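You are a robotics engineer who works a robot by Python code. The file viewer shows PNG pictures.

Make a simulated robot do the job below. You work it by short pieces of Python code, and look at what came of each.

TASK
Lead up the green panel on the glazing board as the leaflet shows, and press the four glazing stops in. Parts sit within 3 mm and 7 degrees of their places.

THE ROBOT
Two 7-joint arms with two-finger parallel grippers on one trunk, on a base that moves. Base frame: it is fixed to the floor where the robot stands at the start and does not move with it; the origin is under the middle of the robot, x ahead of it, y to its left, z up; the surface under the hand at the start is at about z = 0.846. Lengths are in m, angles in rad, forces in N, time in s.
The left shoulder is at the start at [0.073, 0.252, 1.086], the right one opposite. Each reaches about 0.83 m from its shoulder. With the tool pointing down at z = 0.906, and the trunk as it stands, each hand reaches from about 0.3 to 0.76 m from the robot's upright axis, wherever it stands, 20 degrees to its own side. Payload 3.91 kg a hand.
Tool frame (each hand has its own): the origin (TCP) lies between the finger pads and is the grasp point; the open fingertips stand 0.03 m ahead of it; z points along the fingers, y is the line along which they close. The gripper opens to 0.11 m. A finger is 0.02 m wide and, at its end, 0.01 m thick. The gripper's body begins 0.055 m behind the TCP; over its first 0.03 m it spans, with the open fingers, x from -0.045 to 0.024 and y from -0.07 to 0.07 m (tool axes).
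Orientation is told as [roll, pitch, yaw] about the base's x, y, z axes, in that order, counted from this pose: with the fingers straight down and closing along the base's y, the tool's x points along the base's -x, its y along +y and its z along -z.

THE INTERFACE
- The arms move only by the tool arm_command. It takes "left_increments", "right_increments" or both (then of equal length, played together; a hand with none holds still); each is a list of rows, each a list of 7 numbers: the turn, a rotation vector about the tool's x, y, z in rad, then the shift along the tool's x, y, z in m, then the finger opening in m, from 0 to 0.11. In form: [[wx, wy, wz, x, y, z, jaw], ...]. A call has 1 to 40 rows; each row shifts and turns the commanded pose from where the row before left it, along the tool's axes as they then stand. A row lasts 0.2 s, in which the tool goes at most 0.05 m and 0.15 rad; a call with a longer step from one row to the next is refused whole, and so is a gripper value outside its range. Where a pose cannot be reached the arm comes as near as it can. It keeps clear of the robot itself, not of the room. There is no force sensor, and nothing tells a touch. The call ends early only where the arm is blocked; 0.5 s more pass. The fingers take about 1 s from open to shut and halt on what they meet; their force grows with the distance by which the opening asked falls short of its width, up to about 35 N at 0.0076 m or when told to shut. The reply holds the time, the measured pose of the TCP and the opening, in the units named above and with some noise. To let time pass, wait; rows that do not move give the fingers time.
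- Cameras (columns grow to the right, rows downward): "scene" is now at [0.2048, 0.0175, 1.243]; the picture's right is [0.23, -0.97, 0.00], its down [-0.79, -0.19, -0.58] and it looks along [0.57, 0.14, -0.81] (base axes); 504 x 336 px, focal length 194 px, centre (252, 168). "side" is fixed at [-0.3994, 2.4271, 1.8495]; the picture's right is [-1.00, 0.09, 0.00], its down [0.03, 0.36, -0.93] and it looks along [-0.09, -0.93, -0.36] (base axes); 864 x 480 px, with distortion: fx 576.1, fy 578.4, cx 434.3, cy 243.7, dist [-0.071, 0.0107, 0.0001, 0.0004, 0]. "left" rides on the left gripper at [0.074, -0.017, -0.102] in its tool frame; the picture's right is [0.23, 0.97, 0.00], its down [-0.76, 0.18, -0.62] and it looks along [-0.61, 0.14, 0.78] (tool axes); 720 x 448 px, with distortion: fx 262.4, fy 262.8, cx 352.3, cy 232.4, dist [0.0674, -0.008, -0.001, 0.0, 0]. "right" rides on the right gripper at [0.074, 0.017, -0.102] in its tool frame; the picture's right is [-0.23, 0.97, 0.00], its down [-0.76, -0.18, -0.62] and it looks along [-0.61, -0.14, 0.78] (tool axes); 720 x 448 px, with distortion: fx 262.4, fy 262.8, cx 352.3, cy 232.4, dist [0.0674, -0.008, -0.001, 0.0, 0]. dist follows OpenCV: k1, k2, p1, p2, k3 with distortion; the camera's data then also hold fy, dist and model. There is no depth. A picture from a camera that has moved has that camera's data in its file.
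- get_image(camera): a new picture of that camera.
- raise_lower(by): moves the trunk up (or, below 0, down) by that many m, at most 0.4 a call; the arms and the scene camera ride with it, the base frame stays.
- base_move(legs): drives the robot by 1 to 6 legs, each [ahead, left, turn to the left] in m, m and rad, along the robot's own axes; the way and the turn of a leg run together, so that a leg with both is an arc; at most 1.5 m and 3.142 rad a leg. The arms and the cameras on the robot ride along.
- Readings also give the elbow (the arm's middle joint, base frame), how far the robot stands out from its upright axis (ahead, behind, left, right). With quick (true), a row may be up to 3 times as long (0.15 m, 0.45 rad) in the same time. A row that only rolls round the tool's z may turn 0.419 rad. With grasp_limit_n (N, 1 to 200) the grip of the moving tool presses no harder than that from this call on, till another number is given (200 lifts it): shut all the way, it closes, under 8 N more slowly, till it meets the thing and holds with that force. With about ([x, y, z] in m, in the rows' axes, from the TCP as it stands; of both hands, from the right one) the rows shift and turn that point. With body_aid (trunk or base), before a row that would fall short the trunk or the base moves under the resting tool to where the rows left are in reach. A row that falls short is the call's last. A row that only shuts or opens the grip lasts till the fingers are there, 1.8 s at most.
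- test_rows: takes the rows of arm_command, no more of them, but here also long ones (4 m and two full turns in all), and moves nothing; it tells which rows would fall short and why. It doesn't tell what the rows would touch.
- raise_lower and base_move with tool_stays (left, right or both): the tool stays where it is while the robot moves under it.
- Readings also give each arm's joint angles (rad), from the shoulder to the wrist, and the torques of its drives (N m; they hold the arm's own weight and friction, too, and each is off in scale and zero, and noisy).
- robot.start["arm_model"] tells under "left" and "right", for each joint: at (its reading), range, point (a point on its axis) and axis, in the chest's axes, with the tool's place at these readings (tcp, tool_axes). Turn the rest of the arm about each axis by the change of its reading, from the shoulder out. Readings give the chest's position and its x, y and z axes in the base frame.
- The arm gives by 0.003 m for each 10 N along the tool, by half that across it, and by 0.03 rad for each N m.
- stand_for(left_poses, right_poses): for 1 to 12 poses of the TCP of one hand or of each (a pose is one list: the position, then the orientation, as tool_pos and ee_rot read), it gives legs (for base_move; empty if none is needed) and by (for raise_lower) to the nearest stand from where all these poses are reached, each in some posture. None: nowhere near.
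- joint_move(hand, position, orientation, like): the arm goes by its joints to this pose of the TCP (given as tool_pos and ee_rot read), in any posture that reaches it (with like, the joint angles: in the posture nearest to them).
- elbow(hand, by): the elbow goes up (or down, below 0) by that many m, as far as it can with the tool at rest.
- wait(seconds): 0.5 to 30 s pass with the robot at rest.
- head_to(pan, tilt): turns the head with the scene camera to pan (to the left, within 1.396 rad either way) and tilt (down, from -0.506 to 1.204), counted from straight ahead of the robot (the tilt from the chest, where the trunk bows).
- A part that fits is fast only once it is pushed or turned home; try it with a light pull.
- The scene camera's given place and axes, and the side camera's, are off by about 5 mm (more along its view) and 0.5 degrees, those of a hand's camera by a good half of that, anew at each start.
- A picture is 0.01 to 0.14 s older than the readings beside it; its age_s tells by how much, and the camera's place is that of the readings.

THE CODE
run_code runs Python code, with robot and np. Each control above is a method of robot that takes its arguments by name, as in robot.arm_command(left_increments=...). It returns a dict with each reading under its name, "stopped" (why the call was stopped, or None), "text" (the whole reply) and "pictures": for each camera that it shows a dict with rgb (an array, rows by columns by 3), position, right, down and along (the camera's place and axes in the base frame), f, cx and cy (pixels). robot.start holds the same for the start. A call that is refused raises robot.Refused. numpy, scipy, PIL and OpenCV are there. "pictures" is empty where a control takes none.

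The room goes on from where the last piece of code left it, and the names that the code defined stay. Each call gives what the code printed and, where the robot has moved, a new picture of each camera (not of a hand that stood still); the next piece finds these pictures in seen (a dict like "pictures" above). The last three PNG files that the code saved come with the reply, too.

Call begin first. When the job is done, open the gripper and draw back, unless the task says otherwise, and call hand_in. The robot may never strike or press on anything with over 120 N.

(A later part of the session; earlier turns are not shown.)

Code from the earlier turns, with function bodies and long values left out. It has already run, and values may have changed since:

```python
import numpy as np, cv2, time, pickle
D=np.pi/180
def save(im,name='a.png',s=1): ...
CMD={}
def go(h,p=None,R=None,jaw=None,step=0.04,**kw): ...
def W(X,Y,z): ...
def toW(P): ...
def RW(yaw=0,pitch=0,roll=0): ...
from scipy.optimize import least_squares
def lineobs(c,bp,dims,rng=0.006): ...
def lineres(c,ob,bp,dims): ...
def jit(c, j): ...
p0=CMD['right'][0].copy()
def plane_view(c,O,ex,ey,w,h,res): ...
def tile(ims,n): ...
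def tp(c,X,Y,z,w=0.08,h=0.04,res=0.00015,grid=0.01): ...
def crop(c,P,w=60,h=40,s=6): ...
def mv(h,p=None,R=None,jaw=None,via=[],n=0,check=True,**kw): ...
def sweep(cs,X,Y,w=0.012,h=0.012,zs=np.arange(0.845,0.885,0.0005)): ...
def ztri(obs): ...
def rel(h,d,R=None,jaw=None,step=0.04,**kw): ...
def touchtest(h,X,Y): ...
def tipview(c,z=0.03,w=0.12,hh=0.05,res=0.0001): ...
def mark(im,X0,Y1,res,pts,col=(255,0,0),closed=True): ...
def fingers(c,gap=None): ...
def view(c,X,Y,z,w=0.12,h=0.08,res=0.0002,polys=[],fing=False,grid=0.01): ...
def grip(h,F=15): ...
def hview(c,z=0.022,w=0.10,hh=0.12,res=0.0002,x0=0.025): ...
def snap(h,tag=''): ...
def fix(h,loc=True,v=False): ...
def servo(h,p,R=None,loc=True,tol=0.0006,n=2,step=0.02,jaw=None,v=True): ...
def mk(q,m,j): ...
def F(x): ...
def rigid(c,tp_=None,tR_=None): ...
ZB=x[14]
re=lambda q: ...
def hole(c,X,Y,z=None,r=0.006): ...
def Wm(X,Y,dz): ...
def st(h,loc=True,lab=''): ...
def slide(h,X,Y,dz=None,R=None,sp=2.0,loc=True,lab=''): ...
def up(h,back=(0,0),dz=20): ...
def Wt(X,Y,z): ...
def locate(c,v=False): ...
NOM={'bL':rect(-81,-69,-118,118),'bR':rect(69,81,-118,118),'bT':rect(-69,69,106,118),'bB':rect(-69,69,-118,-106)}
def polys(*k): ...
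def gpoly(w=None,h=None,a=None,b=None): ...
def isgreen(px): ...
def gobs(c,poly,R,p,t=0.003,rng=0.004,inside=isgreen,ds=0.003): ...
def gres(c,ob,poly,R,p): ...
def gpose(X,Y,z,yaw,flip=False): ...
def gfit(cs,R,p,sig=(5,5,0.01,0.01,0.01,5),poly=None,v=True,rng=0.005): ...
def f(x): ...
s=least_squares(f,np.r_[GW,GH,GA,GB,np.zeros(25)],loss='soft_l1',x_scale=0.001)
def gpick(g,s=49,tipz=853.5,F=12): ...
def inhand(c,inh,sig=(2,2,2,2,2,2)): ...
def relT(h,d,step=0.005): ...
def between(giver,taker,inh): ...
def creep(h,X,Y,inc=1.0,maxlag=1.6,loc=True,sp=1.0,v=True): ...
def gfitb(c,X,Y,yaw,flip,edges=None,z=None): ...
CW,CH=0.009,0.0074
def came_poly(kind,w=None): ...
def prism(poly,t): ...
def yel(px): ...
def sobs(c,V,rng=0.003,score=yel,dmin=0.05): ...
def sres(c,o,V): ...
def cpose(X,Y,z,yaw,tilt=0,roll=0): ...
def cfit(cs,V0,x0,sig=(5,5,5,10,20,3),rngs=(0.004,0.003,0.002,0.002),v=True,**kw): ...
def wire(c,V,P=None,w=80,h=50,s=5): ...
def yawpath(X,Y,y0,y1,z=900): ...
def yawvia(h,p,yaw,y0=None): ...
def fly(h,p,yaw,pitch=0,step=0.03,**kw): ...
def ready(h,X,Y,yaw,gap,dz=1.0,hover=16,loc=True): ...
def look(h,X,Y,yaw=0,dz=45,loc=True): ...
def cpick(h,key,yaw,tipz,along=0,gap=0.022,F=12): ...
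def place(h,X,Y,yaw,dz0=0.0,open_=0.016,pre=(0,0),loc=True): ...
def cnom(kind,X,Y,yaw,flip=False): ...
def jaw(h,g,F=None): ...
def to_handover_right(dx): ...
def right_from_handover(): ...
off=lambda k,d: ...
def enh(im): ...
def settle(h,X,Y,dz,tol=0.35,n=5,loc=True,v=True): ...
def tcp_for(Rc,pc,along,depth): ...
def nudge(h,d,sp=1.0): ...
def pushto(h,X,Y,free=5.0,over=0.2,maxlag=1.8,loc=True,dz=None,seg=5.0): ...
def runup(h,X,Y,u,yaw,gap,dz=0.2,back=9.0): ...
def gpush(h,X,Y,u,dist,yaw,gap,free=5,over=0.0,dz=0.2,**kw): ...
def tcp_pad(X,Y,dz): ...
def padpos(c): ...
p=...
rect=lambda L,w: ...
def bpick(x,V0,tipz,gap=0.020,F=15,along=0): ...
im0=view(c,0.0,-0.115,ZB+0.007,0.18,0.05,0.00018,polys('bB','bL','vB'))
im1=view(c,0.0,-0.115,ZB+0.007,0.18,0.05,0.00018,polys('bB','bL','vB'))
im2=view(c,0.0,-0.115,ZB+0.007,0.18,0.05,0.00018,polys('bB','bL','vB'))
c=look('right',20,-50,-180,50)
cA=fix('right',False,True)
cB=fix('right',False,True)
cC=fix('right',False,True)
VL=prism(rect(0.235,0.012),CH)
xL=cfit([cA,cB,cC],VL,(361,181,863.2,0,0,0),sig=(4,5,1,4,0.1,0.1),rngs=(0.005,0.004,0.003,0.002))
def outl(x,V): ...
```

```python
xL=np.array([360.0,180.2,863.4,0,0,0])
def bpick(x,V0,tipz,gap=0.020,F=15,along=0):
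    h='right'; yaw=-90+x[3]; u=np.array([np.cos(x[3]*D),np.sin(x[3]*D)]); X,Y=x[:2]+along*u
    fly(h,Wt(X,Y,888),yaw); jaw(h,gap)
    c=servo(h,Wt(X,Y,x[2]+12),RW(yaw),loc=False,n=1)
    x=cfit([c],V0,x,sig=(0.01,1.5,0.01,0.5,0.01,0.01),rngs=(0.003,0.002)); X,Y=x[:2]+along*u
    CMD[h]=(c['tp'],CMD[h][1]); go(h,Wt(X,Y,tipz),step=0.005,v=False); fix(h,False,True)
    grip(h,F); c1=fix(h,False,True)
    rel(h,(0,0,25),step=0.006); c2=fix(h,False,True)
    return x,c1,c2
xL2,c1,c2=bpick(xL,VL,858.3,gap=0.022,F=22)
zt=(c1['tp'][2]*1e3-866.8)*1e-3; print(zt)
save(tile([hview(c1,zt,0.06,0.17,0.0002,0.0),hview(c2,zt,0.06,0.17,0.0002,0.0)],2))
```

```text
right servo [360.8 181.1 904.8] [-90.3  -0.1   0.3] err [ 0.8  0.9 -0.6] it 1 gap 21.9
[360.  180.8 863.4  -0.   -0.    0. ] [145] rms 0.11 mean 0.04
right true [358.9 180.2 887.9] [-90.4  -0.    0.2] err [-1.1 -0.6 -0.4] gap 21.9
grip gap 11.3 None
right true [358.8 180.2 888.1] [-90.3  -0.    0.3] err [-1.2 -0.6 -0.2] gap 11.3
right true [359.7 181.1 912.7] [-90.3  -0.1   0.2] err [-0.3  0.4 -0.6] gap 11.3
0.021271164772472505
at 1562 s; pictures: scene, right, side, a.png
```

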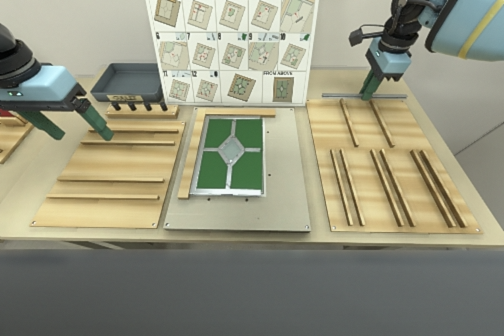

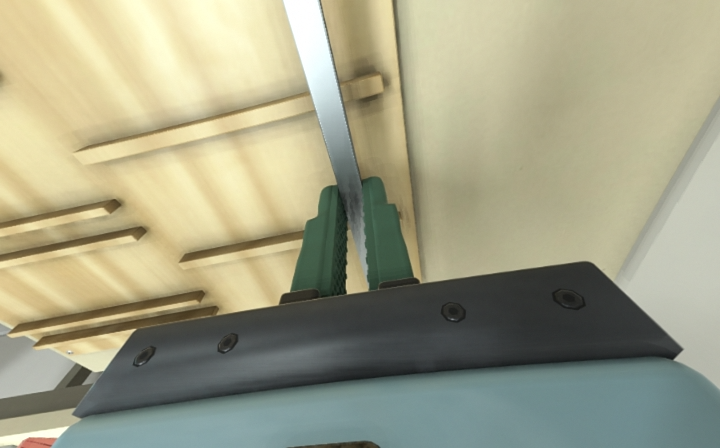

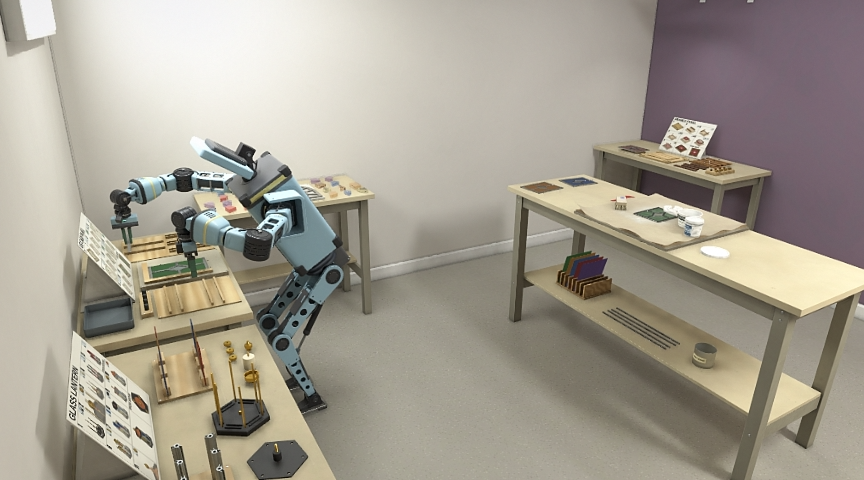

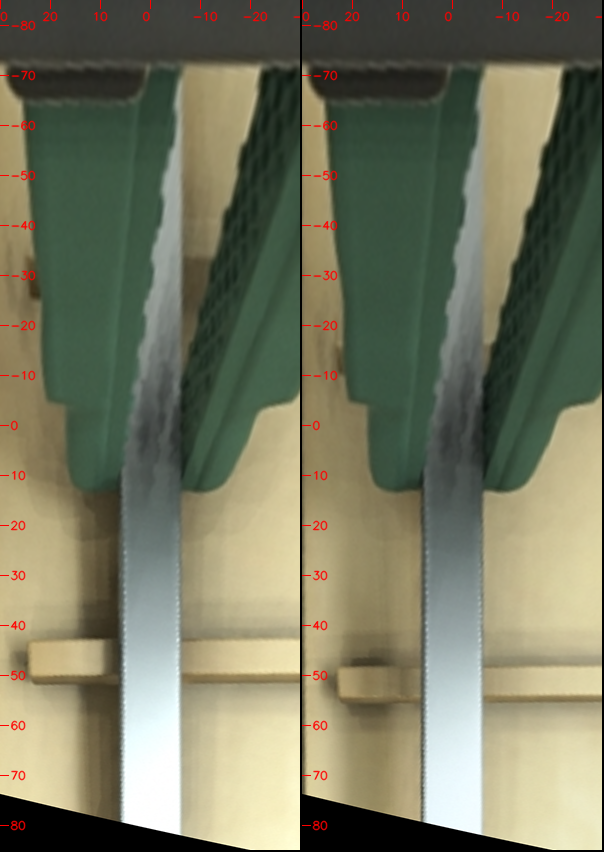

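```python
fly('right',Wt(350,100,915),-90,step=0.02)
fly('right',Wt(280,-10,925),-90,step=0.02)
fly('right',Wt(200,-10,925),0,step=0.015,rstep=0.08)
HFREE={0,1}
fly('right',Wm(97,-4,35),0,step=0.02)
c=place('right',97,-4,0,dz0=0.3,open_=0.019)
c=look('right',112,-50,0,40)
a=view(c,0.08,-0.07,ZB+0.007,0.08,0.12,0.0002,polys('bB','bR','hR')+[off('bR',(22,0))])
fly('right',Wm(100,0,40),-90)
c=look('right',80,55,-180,35)
print(np.round(toW(c['position'])*1e3,1))
b=view(c,0.08,0.07,ZB+0.007,0.08,0.12,0.0002,polys('bT','bR','hR')+[off('bR',(22,0))])
save(tile([a,b],2),'a.png')
```

```text
place right tip (97.4 -4.7 -0.2) lag (0.4 -0.7 -0.2) ypr [0.1 0.1 0.1] gap 11.3
[  97.1  128.5 1022.7]
at 1586 s; pictures: scene, right, side, a.png
```

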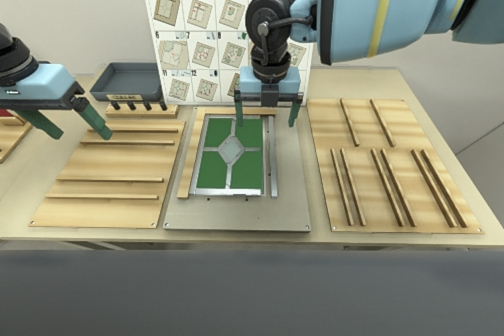

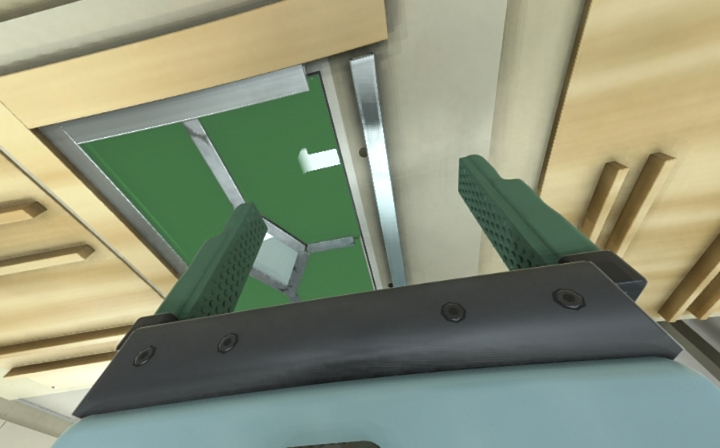

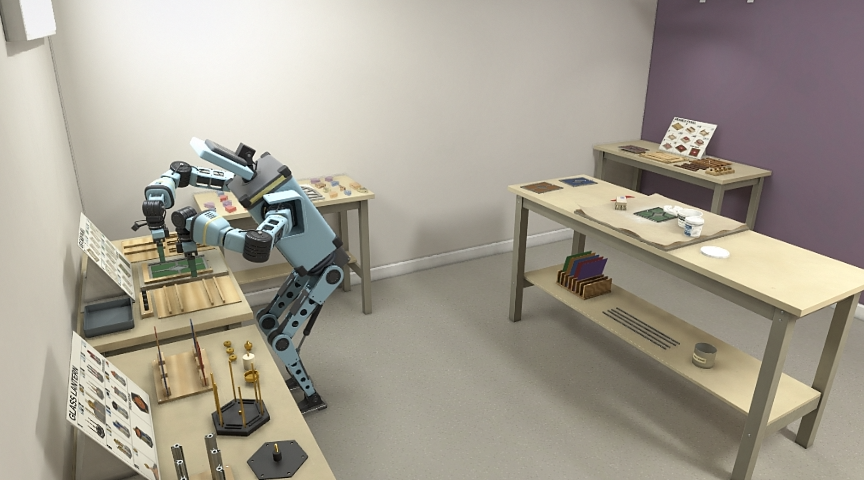

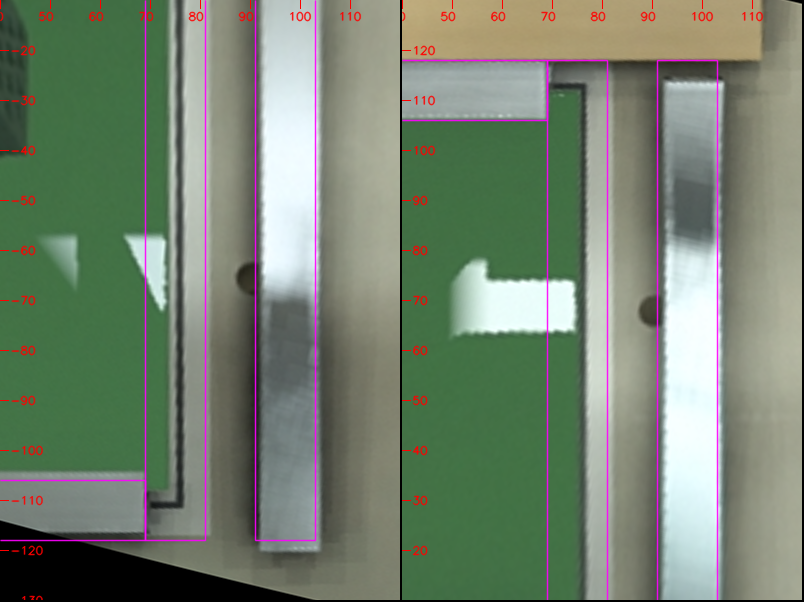

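```python
fly('right',Wm(100,-60,35),-180)
c=gpush('right',106.5,-131.0,(0,1),3.3,-180,0.01,free=4,dz=0.8)
c=look('right',80,55,-180,35)
b=view(c,0.08,0.07,ZB+0.007,0.08,0.12,0.0002,polys('bT','bR','hR')+[off('bR',(22,0))])
save(b,'a.png')
```

```text
ready right tip (107.1 -139.9 1.1) lag (0.6 0.1 -0.0) ypr [-180.1    0.1    0.3] gap 9.1
runup (106.8,-132.7,0.8) cmd z 1.1
push (106.8,-131.0,0.8)-0.7 3.3/1.0 1.7/0.3 0.6/0.3 0.6/0.7 -0.3/0.2 end (106.7,-127.4,0.8)
at 1604 s; pictures: scene, side, a.png
```

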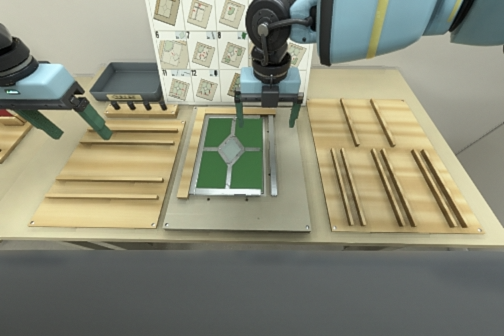

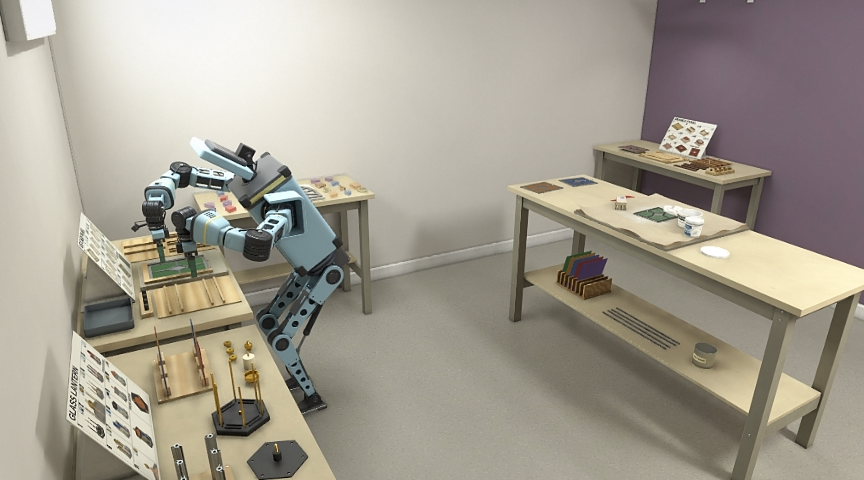

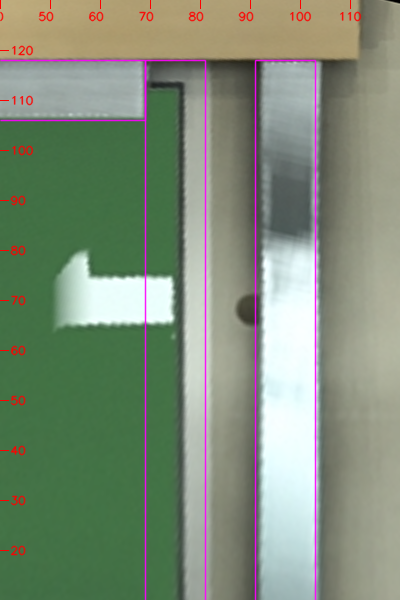

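```python
fly('right',Wm(110,10,35),-120)
runup('right',114,2,(-1,0),-90,0.10,dz=0.8)
c,u=pushto('right',97.0,1.0,free=3,over=0.0,dz=1.0)
save(view(c,0.07,0.0,ZB+0.007,0.08,0.26,0.00025,polys('bT','bR','hR','bB')),'a.png')
```

```text
ready right tip (122.2 3.0 1.9) lag (-0.8 1.0 0.8) ypr [-89.9   0.1   0. ] gap 100.0
runup (116.6,2.4,0.4) cmd z 0.1
push (112.4,2.8,-0.2)0.1 (107.6,0.7,1.0)-0.7 (103.7,1.7,1.5)-0.4 (99.6,2.1,0.7)-0.4 1.5/-0.1 1.8/1.2 -0.2/0.2 end (96.9,0.2,1.3)
at 1618 s; pictures: scene, right, side, a.png
```

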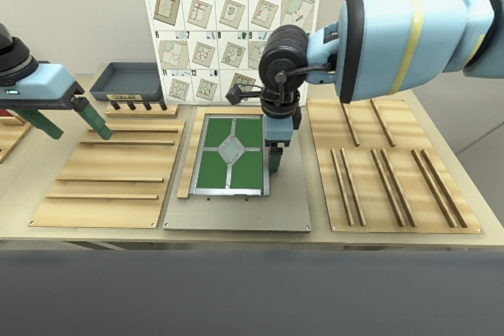

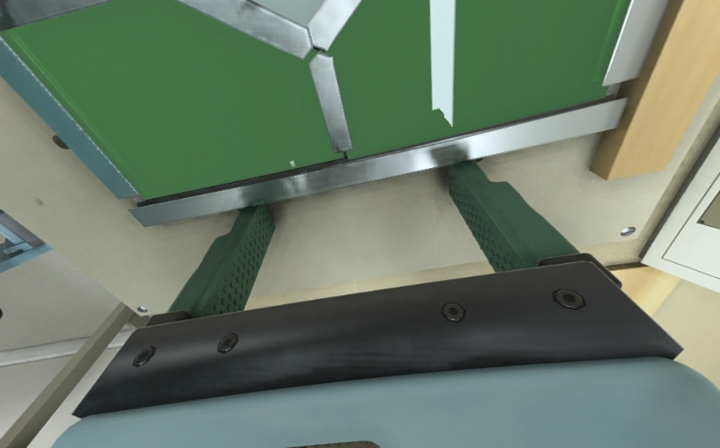

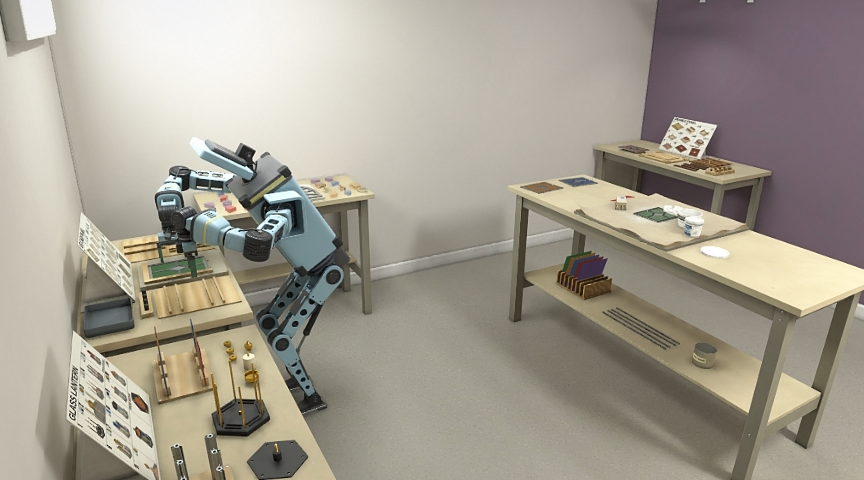

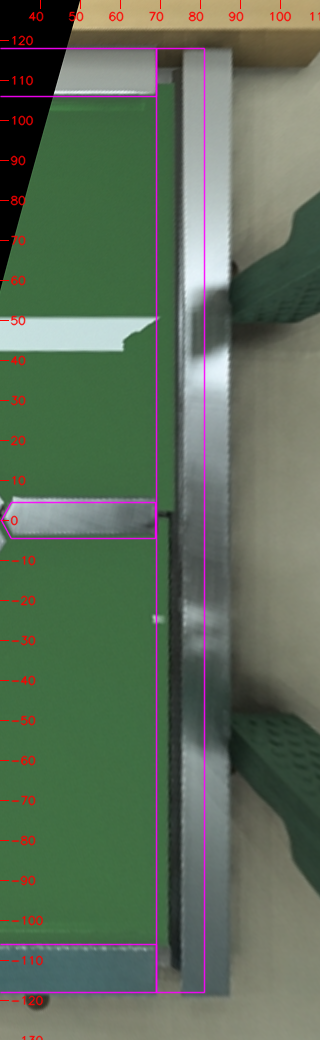

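```python
SEGS=set()
c,u=pushto('right',93.3,1.0,free=3,over=0.0,dz=1.0)
a=view(c,0.07,0.0,ZB+0.007,0.08,0.26,0.00025,polys('bT','bR','hR','bB'))
c,u=pushto('right',91.0,1.0,free=3,over=0.0,dz=1.0)
b=view(c,0.07,0.0,ZB+0.007,0.08,0.26,0.00025,polys('bT','bR','hR','bB'))
save(tile([a,b],2),'a.png')
```

```text
push (95.9,1.0,0.6)-0.4 2.6/0.9 0.6/0.0 0.7/0.5 0.5/0.8 -1.0/-0.3 end (92.3,1.0,0.7)
push (92.3,1.0,0.6)-0.6 2.4/2.0 RESIST end (93.4,1.4,0.8)
at 1621 s; pictures: scene, right, side, a.png
```

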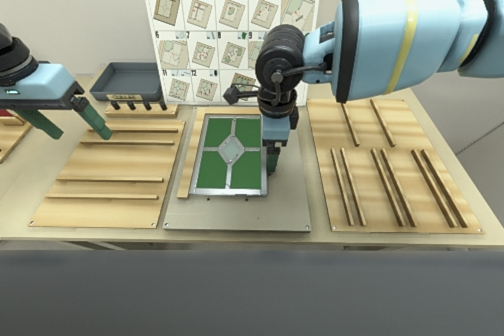

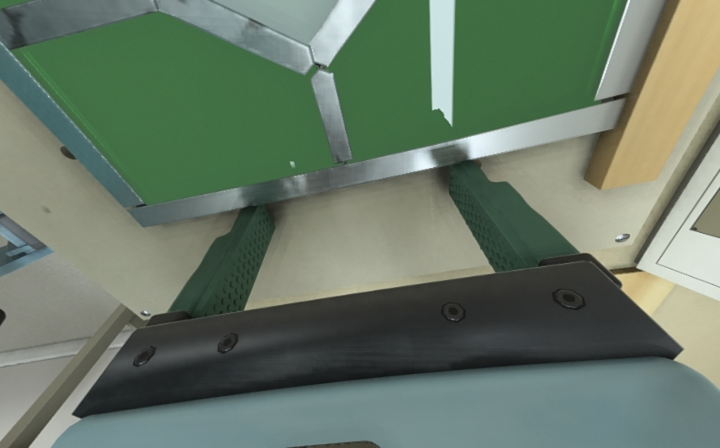

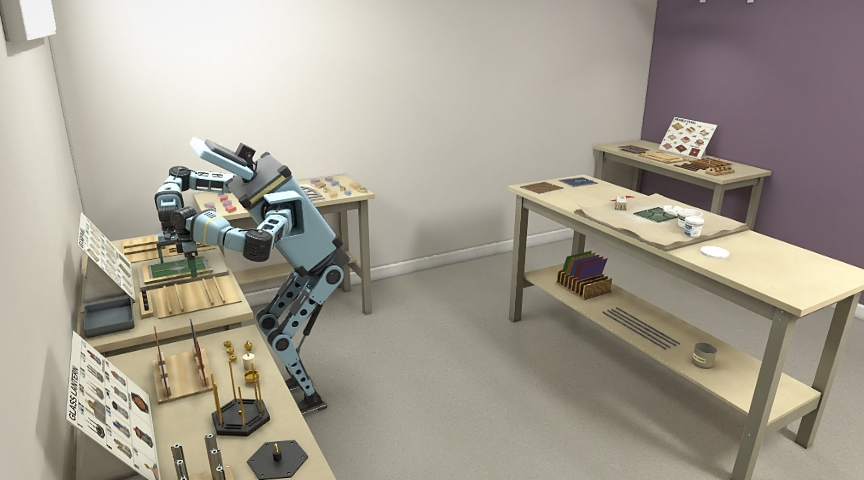

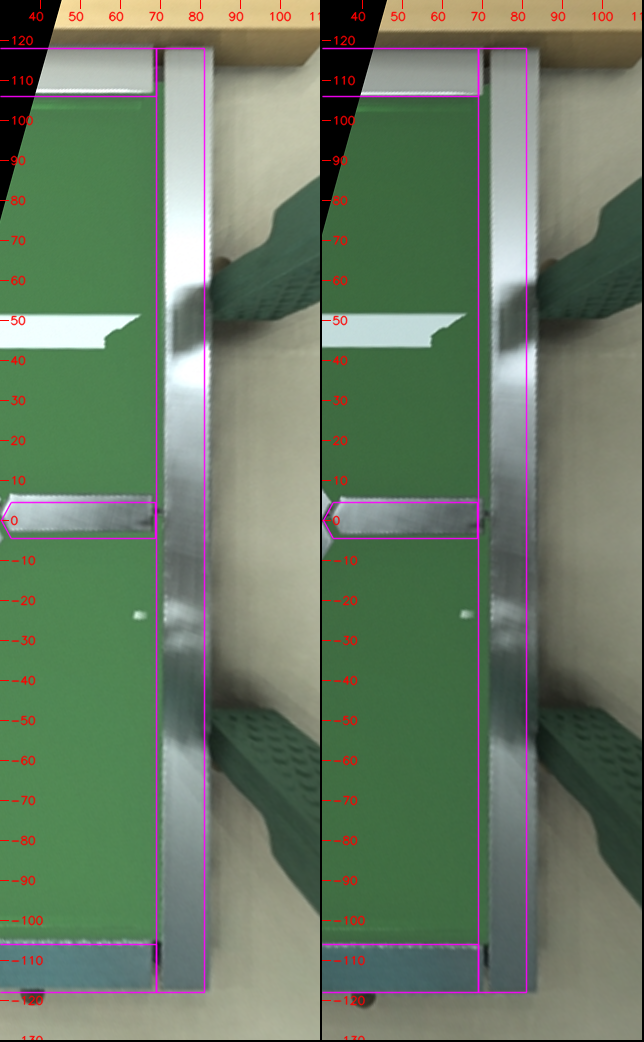

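```python
def corners(c): return [view(c,0.072,y,ZB+0.007,0.03,0.03,0.0001,polys('bT','bR','hR','bB')) for y in (0.108,0.0,-0.108)]
nudge('right',[-0.8,0],0.8); c=st('right'); a=corners(c)
nudge('right',[-0.8,0],0.8); c=st('right'); a+=corners(c)
save(tile(a,3),'a.png')
```

```text
right tip (93.4 1.4 0.8) lag (2.2 0.4 0.7) ypr [-90.   0.  -0.] gap 100.0
 right tip (90.1 1.2 -0.3) lag (-0.3 0.2 -0.4) ypr [-90.   0.   0.] gap 100.0
at 1622 s; pictures: scene, side, a.png
```

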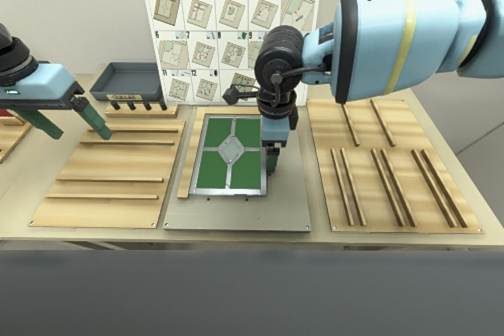

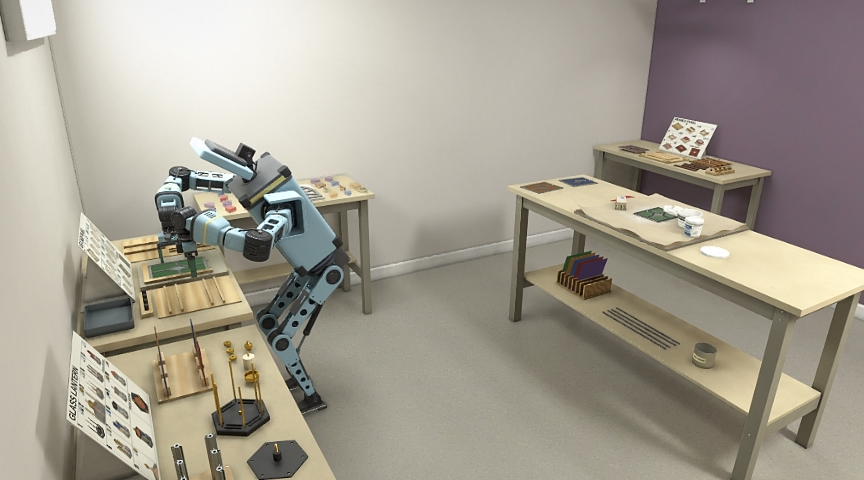

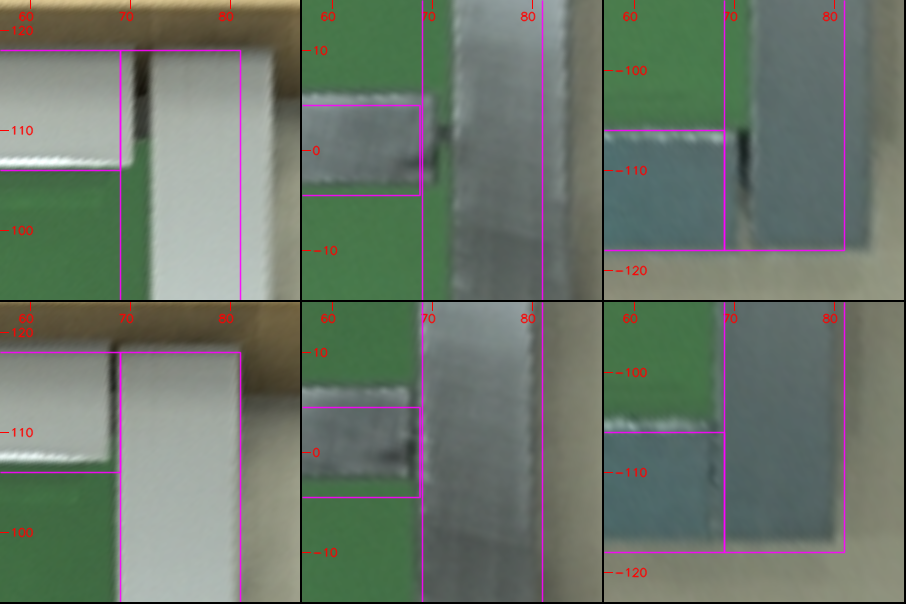

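```python
nudge('right',[-0.6,0],0.6); c=st('right'); a=corners(c)
up('right',(4,0),22)
HFREE={0,1,2,3}
c=look('right',110,0,-90,30); a+=corners(c)
save(tile(a,3),'a.png')
ALL=polys(*NOM.keys())
c1=look('right',15,-5,-90,85); 
save(view(c1,0.01,0.0,ZB+0.007,0.22,0.28,0.00028,ALL),'b.png')
```

```text
right tip (89.6 0.5 0.9) lag (-0.2 -0.5 0.8) ypr [-89.9   0.1  -0. ] gap 100.0
at 1626 s; pictures: scene, right, side, a.png, b.png
```

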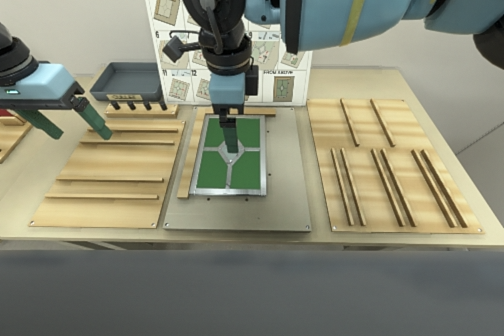

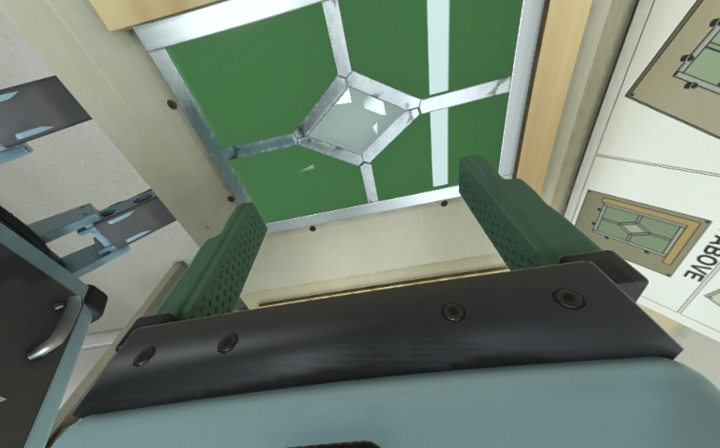

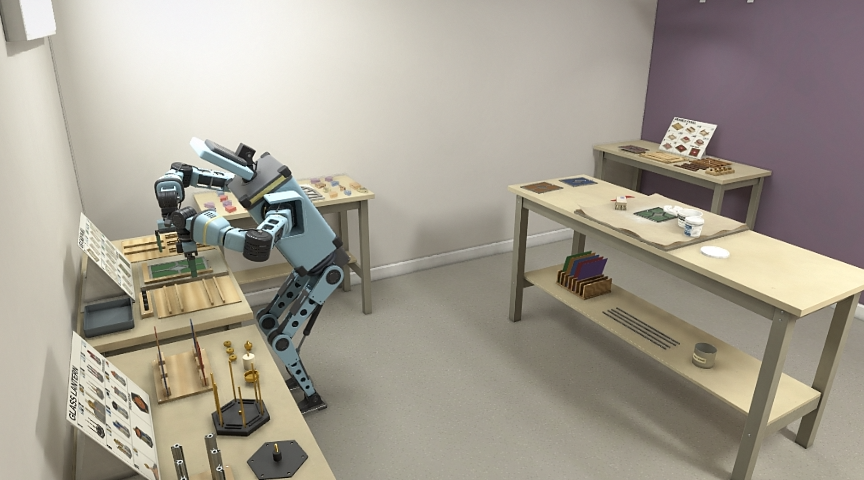

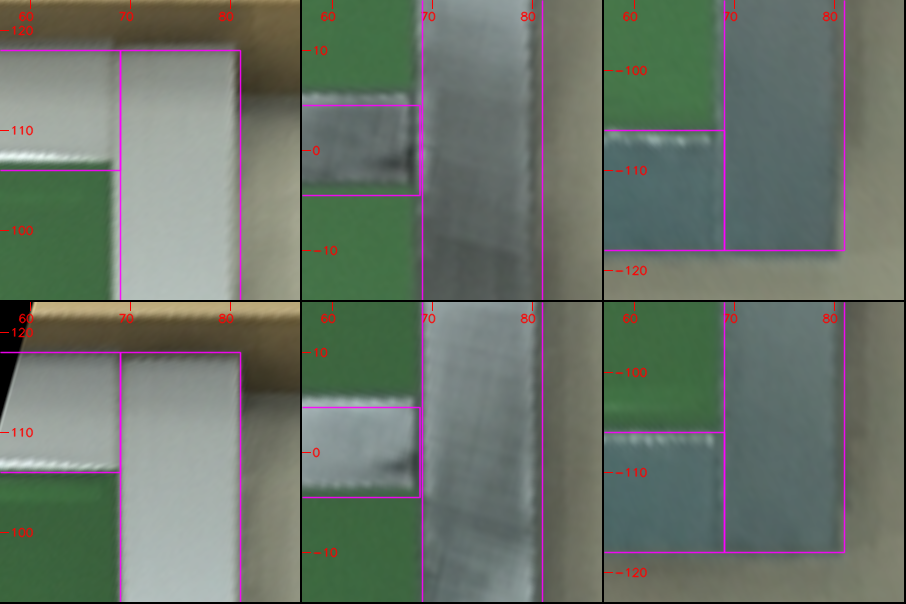

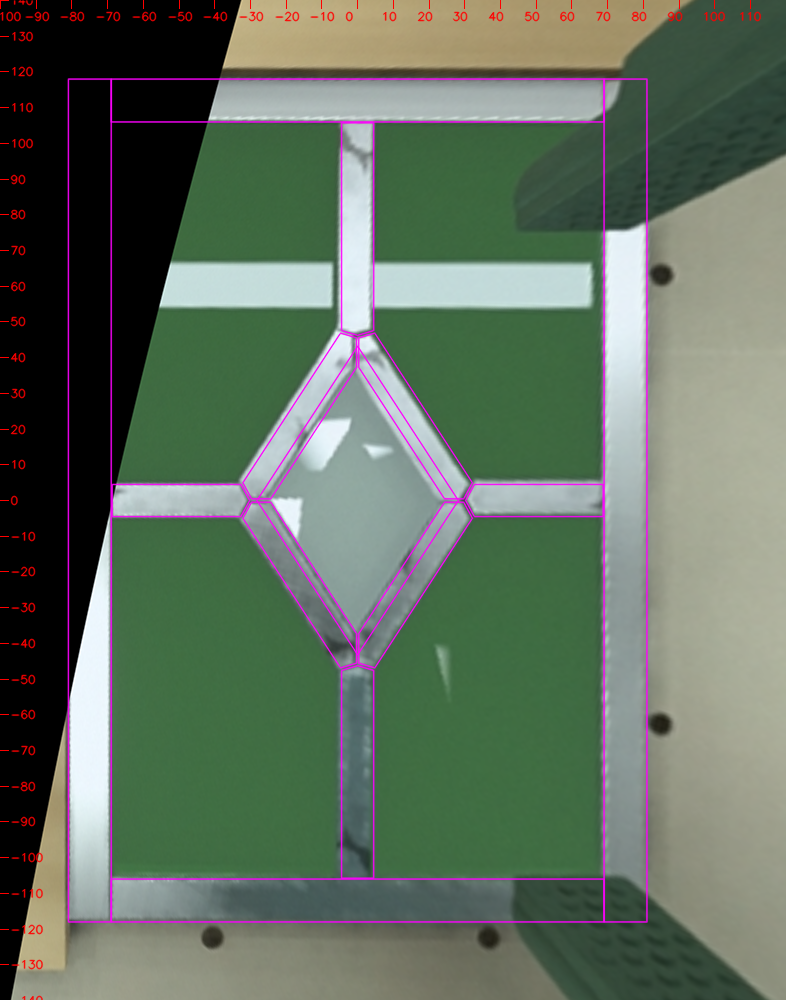

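```python
fly('right',W(0.30,-0.04,1.0),0)
fly('left',Wt(-290,60,935),0); sA=fix('left',False,True)
fly('left',Wt(-250,110,930),0); sB=fix('left',False,True)
save(tile([crop(c,W(-0.27,0.145,0.875),200,70,5) for c in (sA,sB)],1),'a.png')
```

```text
left true [-290.9   60.6  964. ] [-0.3  0.4  0.2] err [-0.9  0.6 -1. ] gap 87.9
left true [-247.6  111.4  961.7] [ 0.3 -0.3  0.1] err [2.4 1.4 1.7] gap 87.9
at 1632 s; pictures: scene, right, left, side, a.png
```

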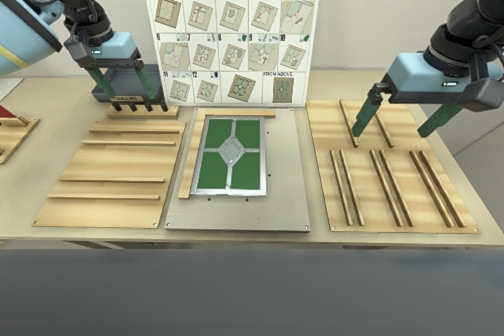

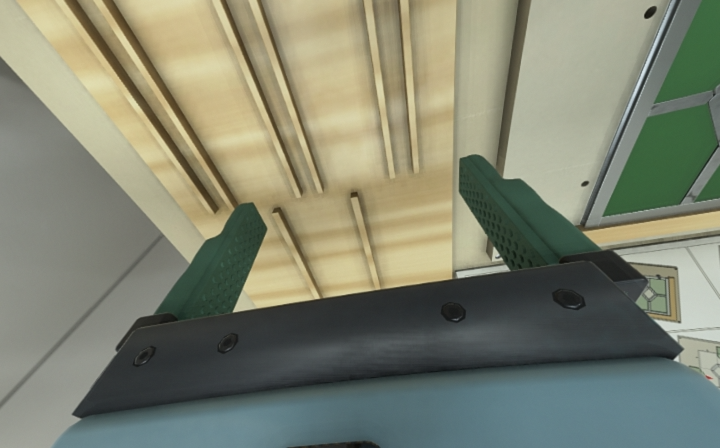

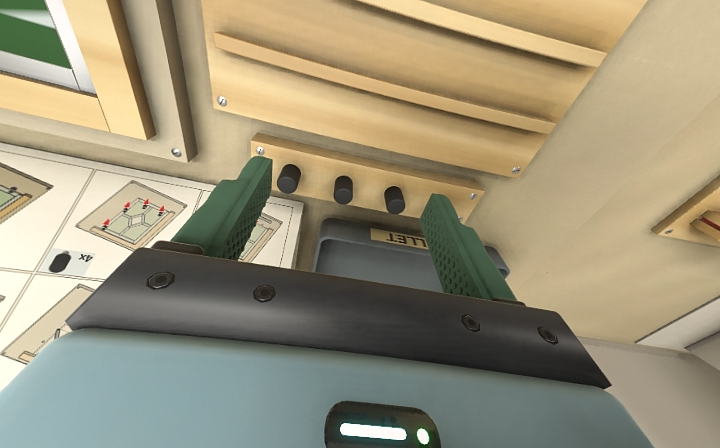

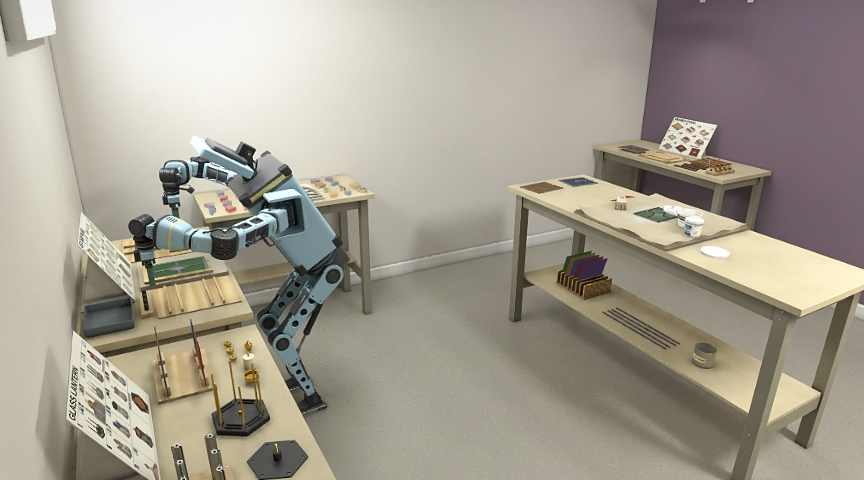

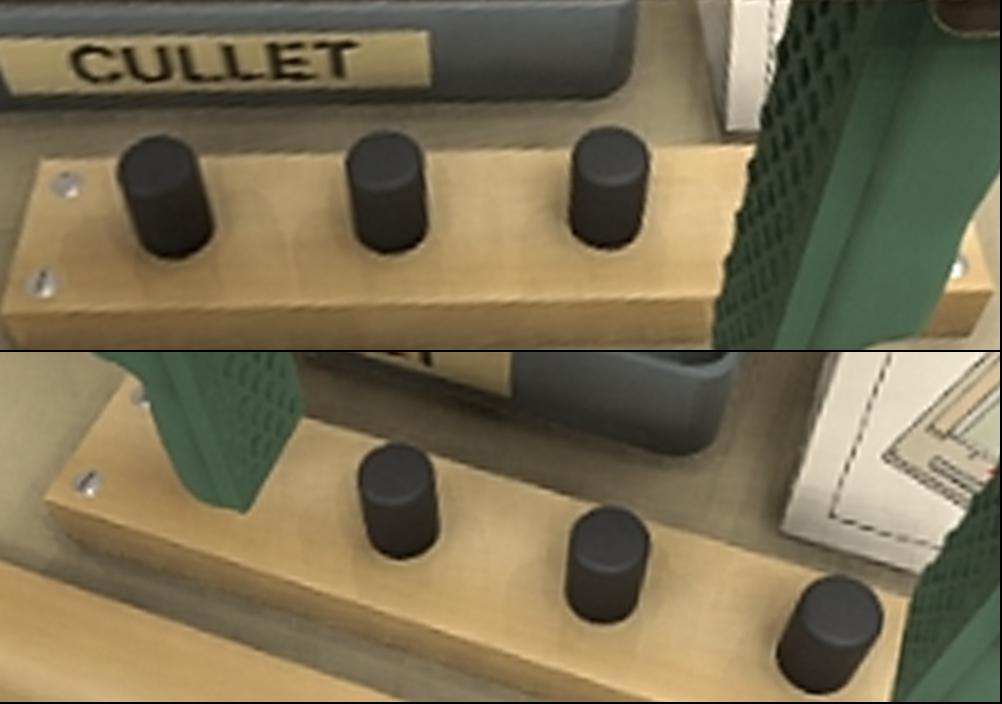

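```python
jaw('left',0.11)
fly('left',Wt(-275,135,915),0); sC=fix('left',False,True)
save(tile([crop(sB,W(-0.045,0.19,0.89),200,110,5),crop(sC,W(-0.27,0.145,0.875),200,70,5)],1),'a.png')
```

```text
left true [-275.1  134.4  944.1] [ 0.1 -0.1 -0.4] err [-0.1 -0.6 -0.9] gap 110.0
at 1633 s; pictures: scene, left, side, a.png
```

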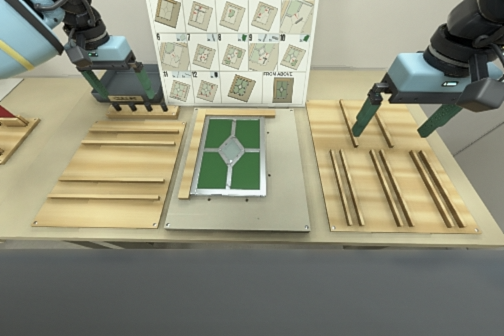

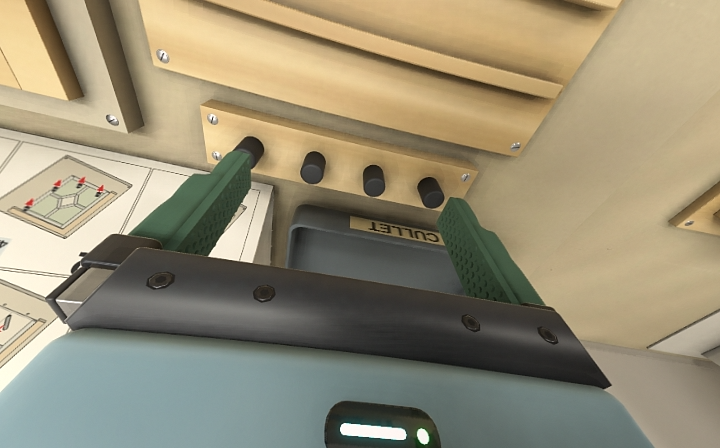

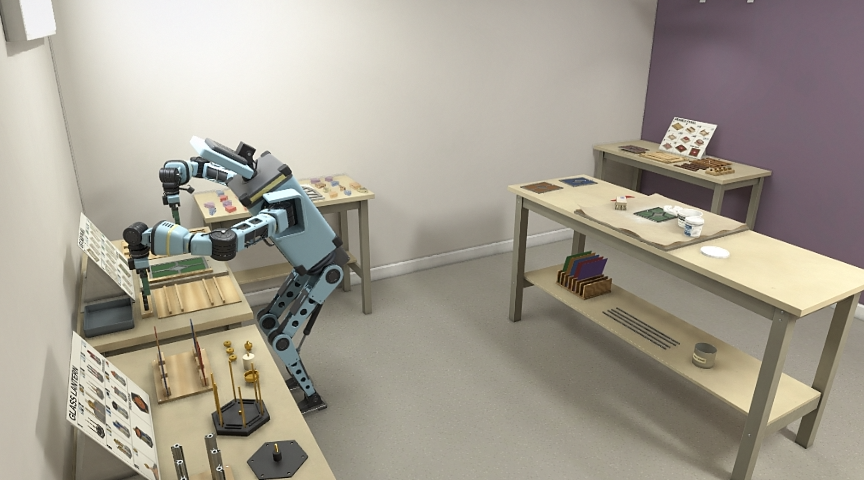

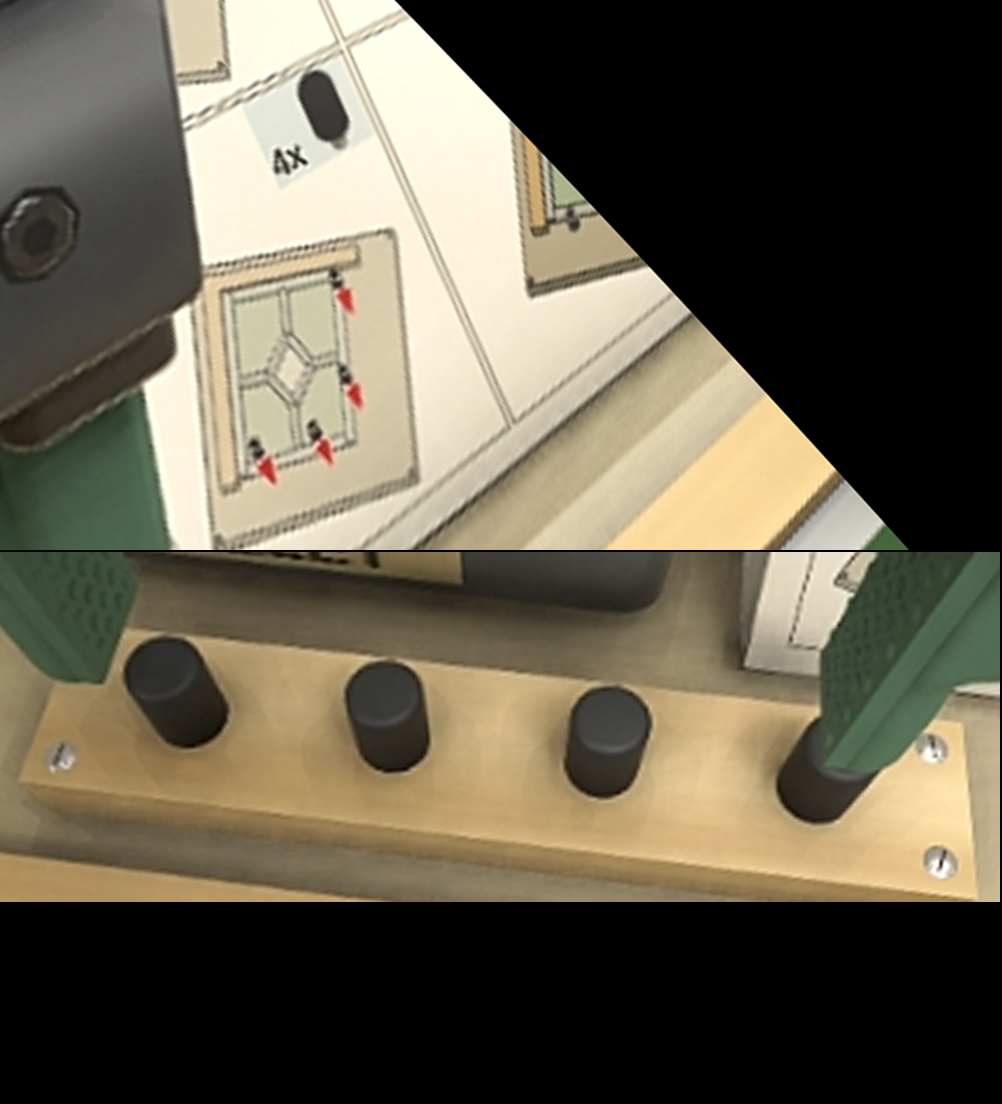

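```python
AN=np.arange(20)*2*np.pi/20
def cyl(X,Y,z0,z1,r,ch=0.5):
    return np.array([W((X+r*np.cos(a))*1e-3,(Y+r*np.sin(a))*1e-3,z*1e-3) for z in (z1-ch,z0+ch) for a in AN])
lum=lambda px:px.mean(1)/255
def stopfit(cs,x0,sig,rngs=(0.004,0.003,0.002,0.0015),v=True):
    x0=np.array(x0,float); x=x0.copy()
    for rg in rngs:
        ob=[sobs(c,cyl(*x),rg,score=lum,dmin=0.2) for c in cs]
        s=least_squares(lambda x:np.concatenate([sres(c,o,cyl(*x))/0.3 for c,o in zip(cs,ob)]+[(x-x0)/sig]),x,loss='soft_l1'); x=s.x
    if v: print(np.round(x,1),[len(o) for o in ob],'rms %.2f'%(s.fun[:-5].std()*0.3))
    return x
STP=[]
for X,cs in ((-336,(sA,sC)),(-291,(sA,sB,sC)),(-247,(sA,sB,sC)),(-203,(sB,))):
    STP.append(stopfit(cs,(X,145,862,884,8),sig=(5,5,4,4,1)))
save(tile([wire(c,cyl(*x),w=40,h=45,s=6) for c in (sA,sB,sC) for x in STP],4),'a.png')
```

```text
[-338.2  146.4  857.7  880.8    7.9] [31, 40] rms 0.34
[-293.3  147.   857.5  879.7    7.9] [32, 36, 40] rms 0.29
[-248.1  147.9  856.   877.8    8. ] [40, 37, 40] rms 0.32
[-203.5  144.8  862.3  883.6    7.8] [37] rms 0.06
at 1633 s; pictures: a.png
```

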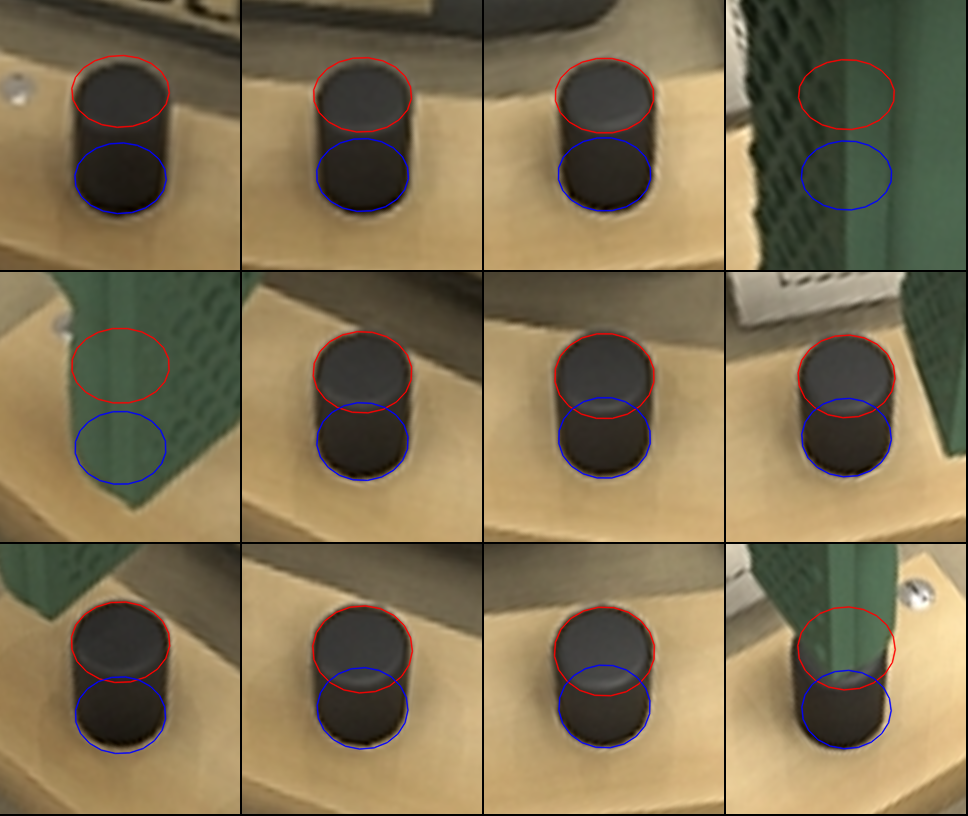

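```python
fly('left',Wt(-350,125,915),0); sD=fix('left',False,True)
fly('left',Wt(-300,110,925),-35); sE=fix('left',False,True)
fly('left',Wt(-215,110,915),0); sF=fix('left',False,True)
cs=[sA,sB,sC,sD,sE,sF]
p0=np.r_[[v for x in STP for v in x[:2]],858,880,7.9]; p0[7]=147.5; p=p0.copy()
cy=lambda p,k:cyl(p[2*k],p[2*k+1],p[8],p[9],p[10])
J=np.zeros((6,3))
def shifted(c,j): d=dict(c); d['position']=c['position']+j*1e-3; return d
for rg in (0.004,0.003,0.002):
    ob={(i,k):sobs(shifted(c,J[i]),cy(p,k),rg,score=lum,dmin=0.25) for i,c in enumerate(cs) for k in range(4)}
    ob={k:o for k,o in ob.items() if len(o)>22}
    f=lambda q:np.concatenate([sres(shifted(cs[i],q[11+3*i:14+3*i]),o,cy(q,k))/0.3 for (i,k),o in ob.items()]+[q[11:]/0.25])
    s=least_squares(f,np.r_[p,J.ravel()],loss='soft_l1'); p=s.x[:11]; J=s.x[11:].reshape(6,3)
print(np.round(p,1),'rms',s.fun[:-18].std()*0.3,len(ob)); print(np.round(J,1))
STP=[np.array([p[2*k],p[2*k+1],*p[8:]]) for k in range(4)]
save(tile([wire(c,cyl(*x),w=40,h=45,s=6) for c in (sD,sE,sF) for x in STP],4),'a.png')
```

```text
left true [-351.5  126.7  944.7] [-0.4 -0.2  0.1] err [-1.5  1.7 -0.3] gap 110.0
left hand would fall short: row 1 (row 1: joint 7 at its end (1 is at the shoulder); short by 0.028 m and 0.314 rad; another posture of the arm reaches the last pose; with body_aid the robot looks for a place from which the rows are in reach)
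Traceback (most recent call last):
  File "code149", line 2, in <module>
    fly('left',Wt(-300,110,925),-35); sE=fix('left',False,True)
    ~~~^^^^^^^^^^^^^^^^^^^^^^^^^^^^^
  File "code54", line 8, in fly
    r=mv(h,p,RW(yaw,pitch),via=yawvia(h,p,yaw),step=step,**kw); YAW[h]=yaw; return r
  File "code21", line 11, in mv
    if not t.startswith('every'): print(t); raise RuntimeError('not in reach')
                                            ^^^^^^^^^^^^^^^^^^^^^^^^^^^^^^^^^^
RuntimeError: not in reach
at 1634 s; pictures: scene, left, side
```

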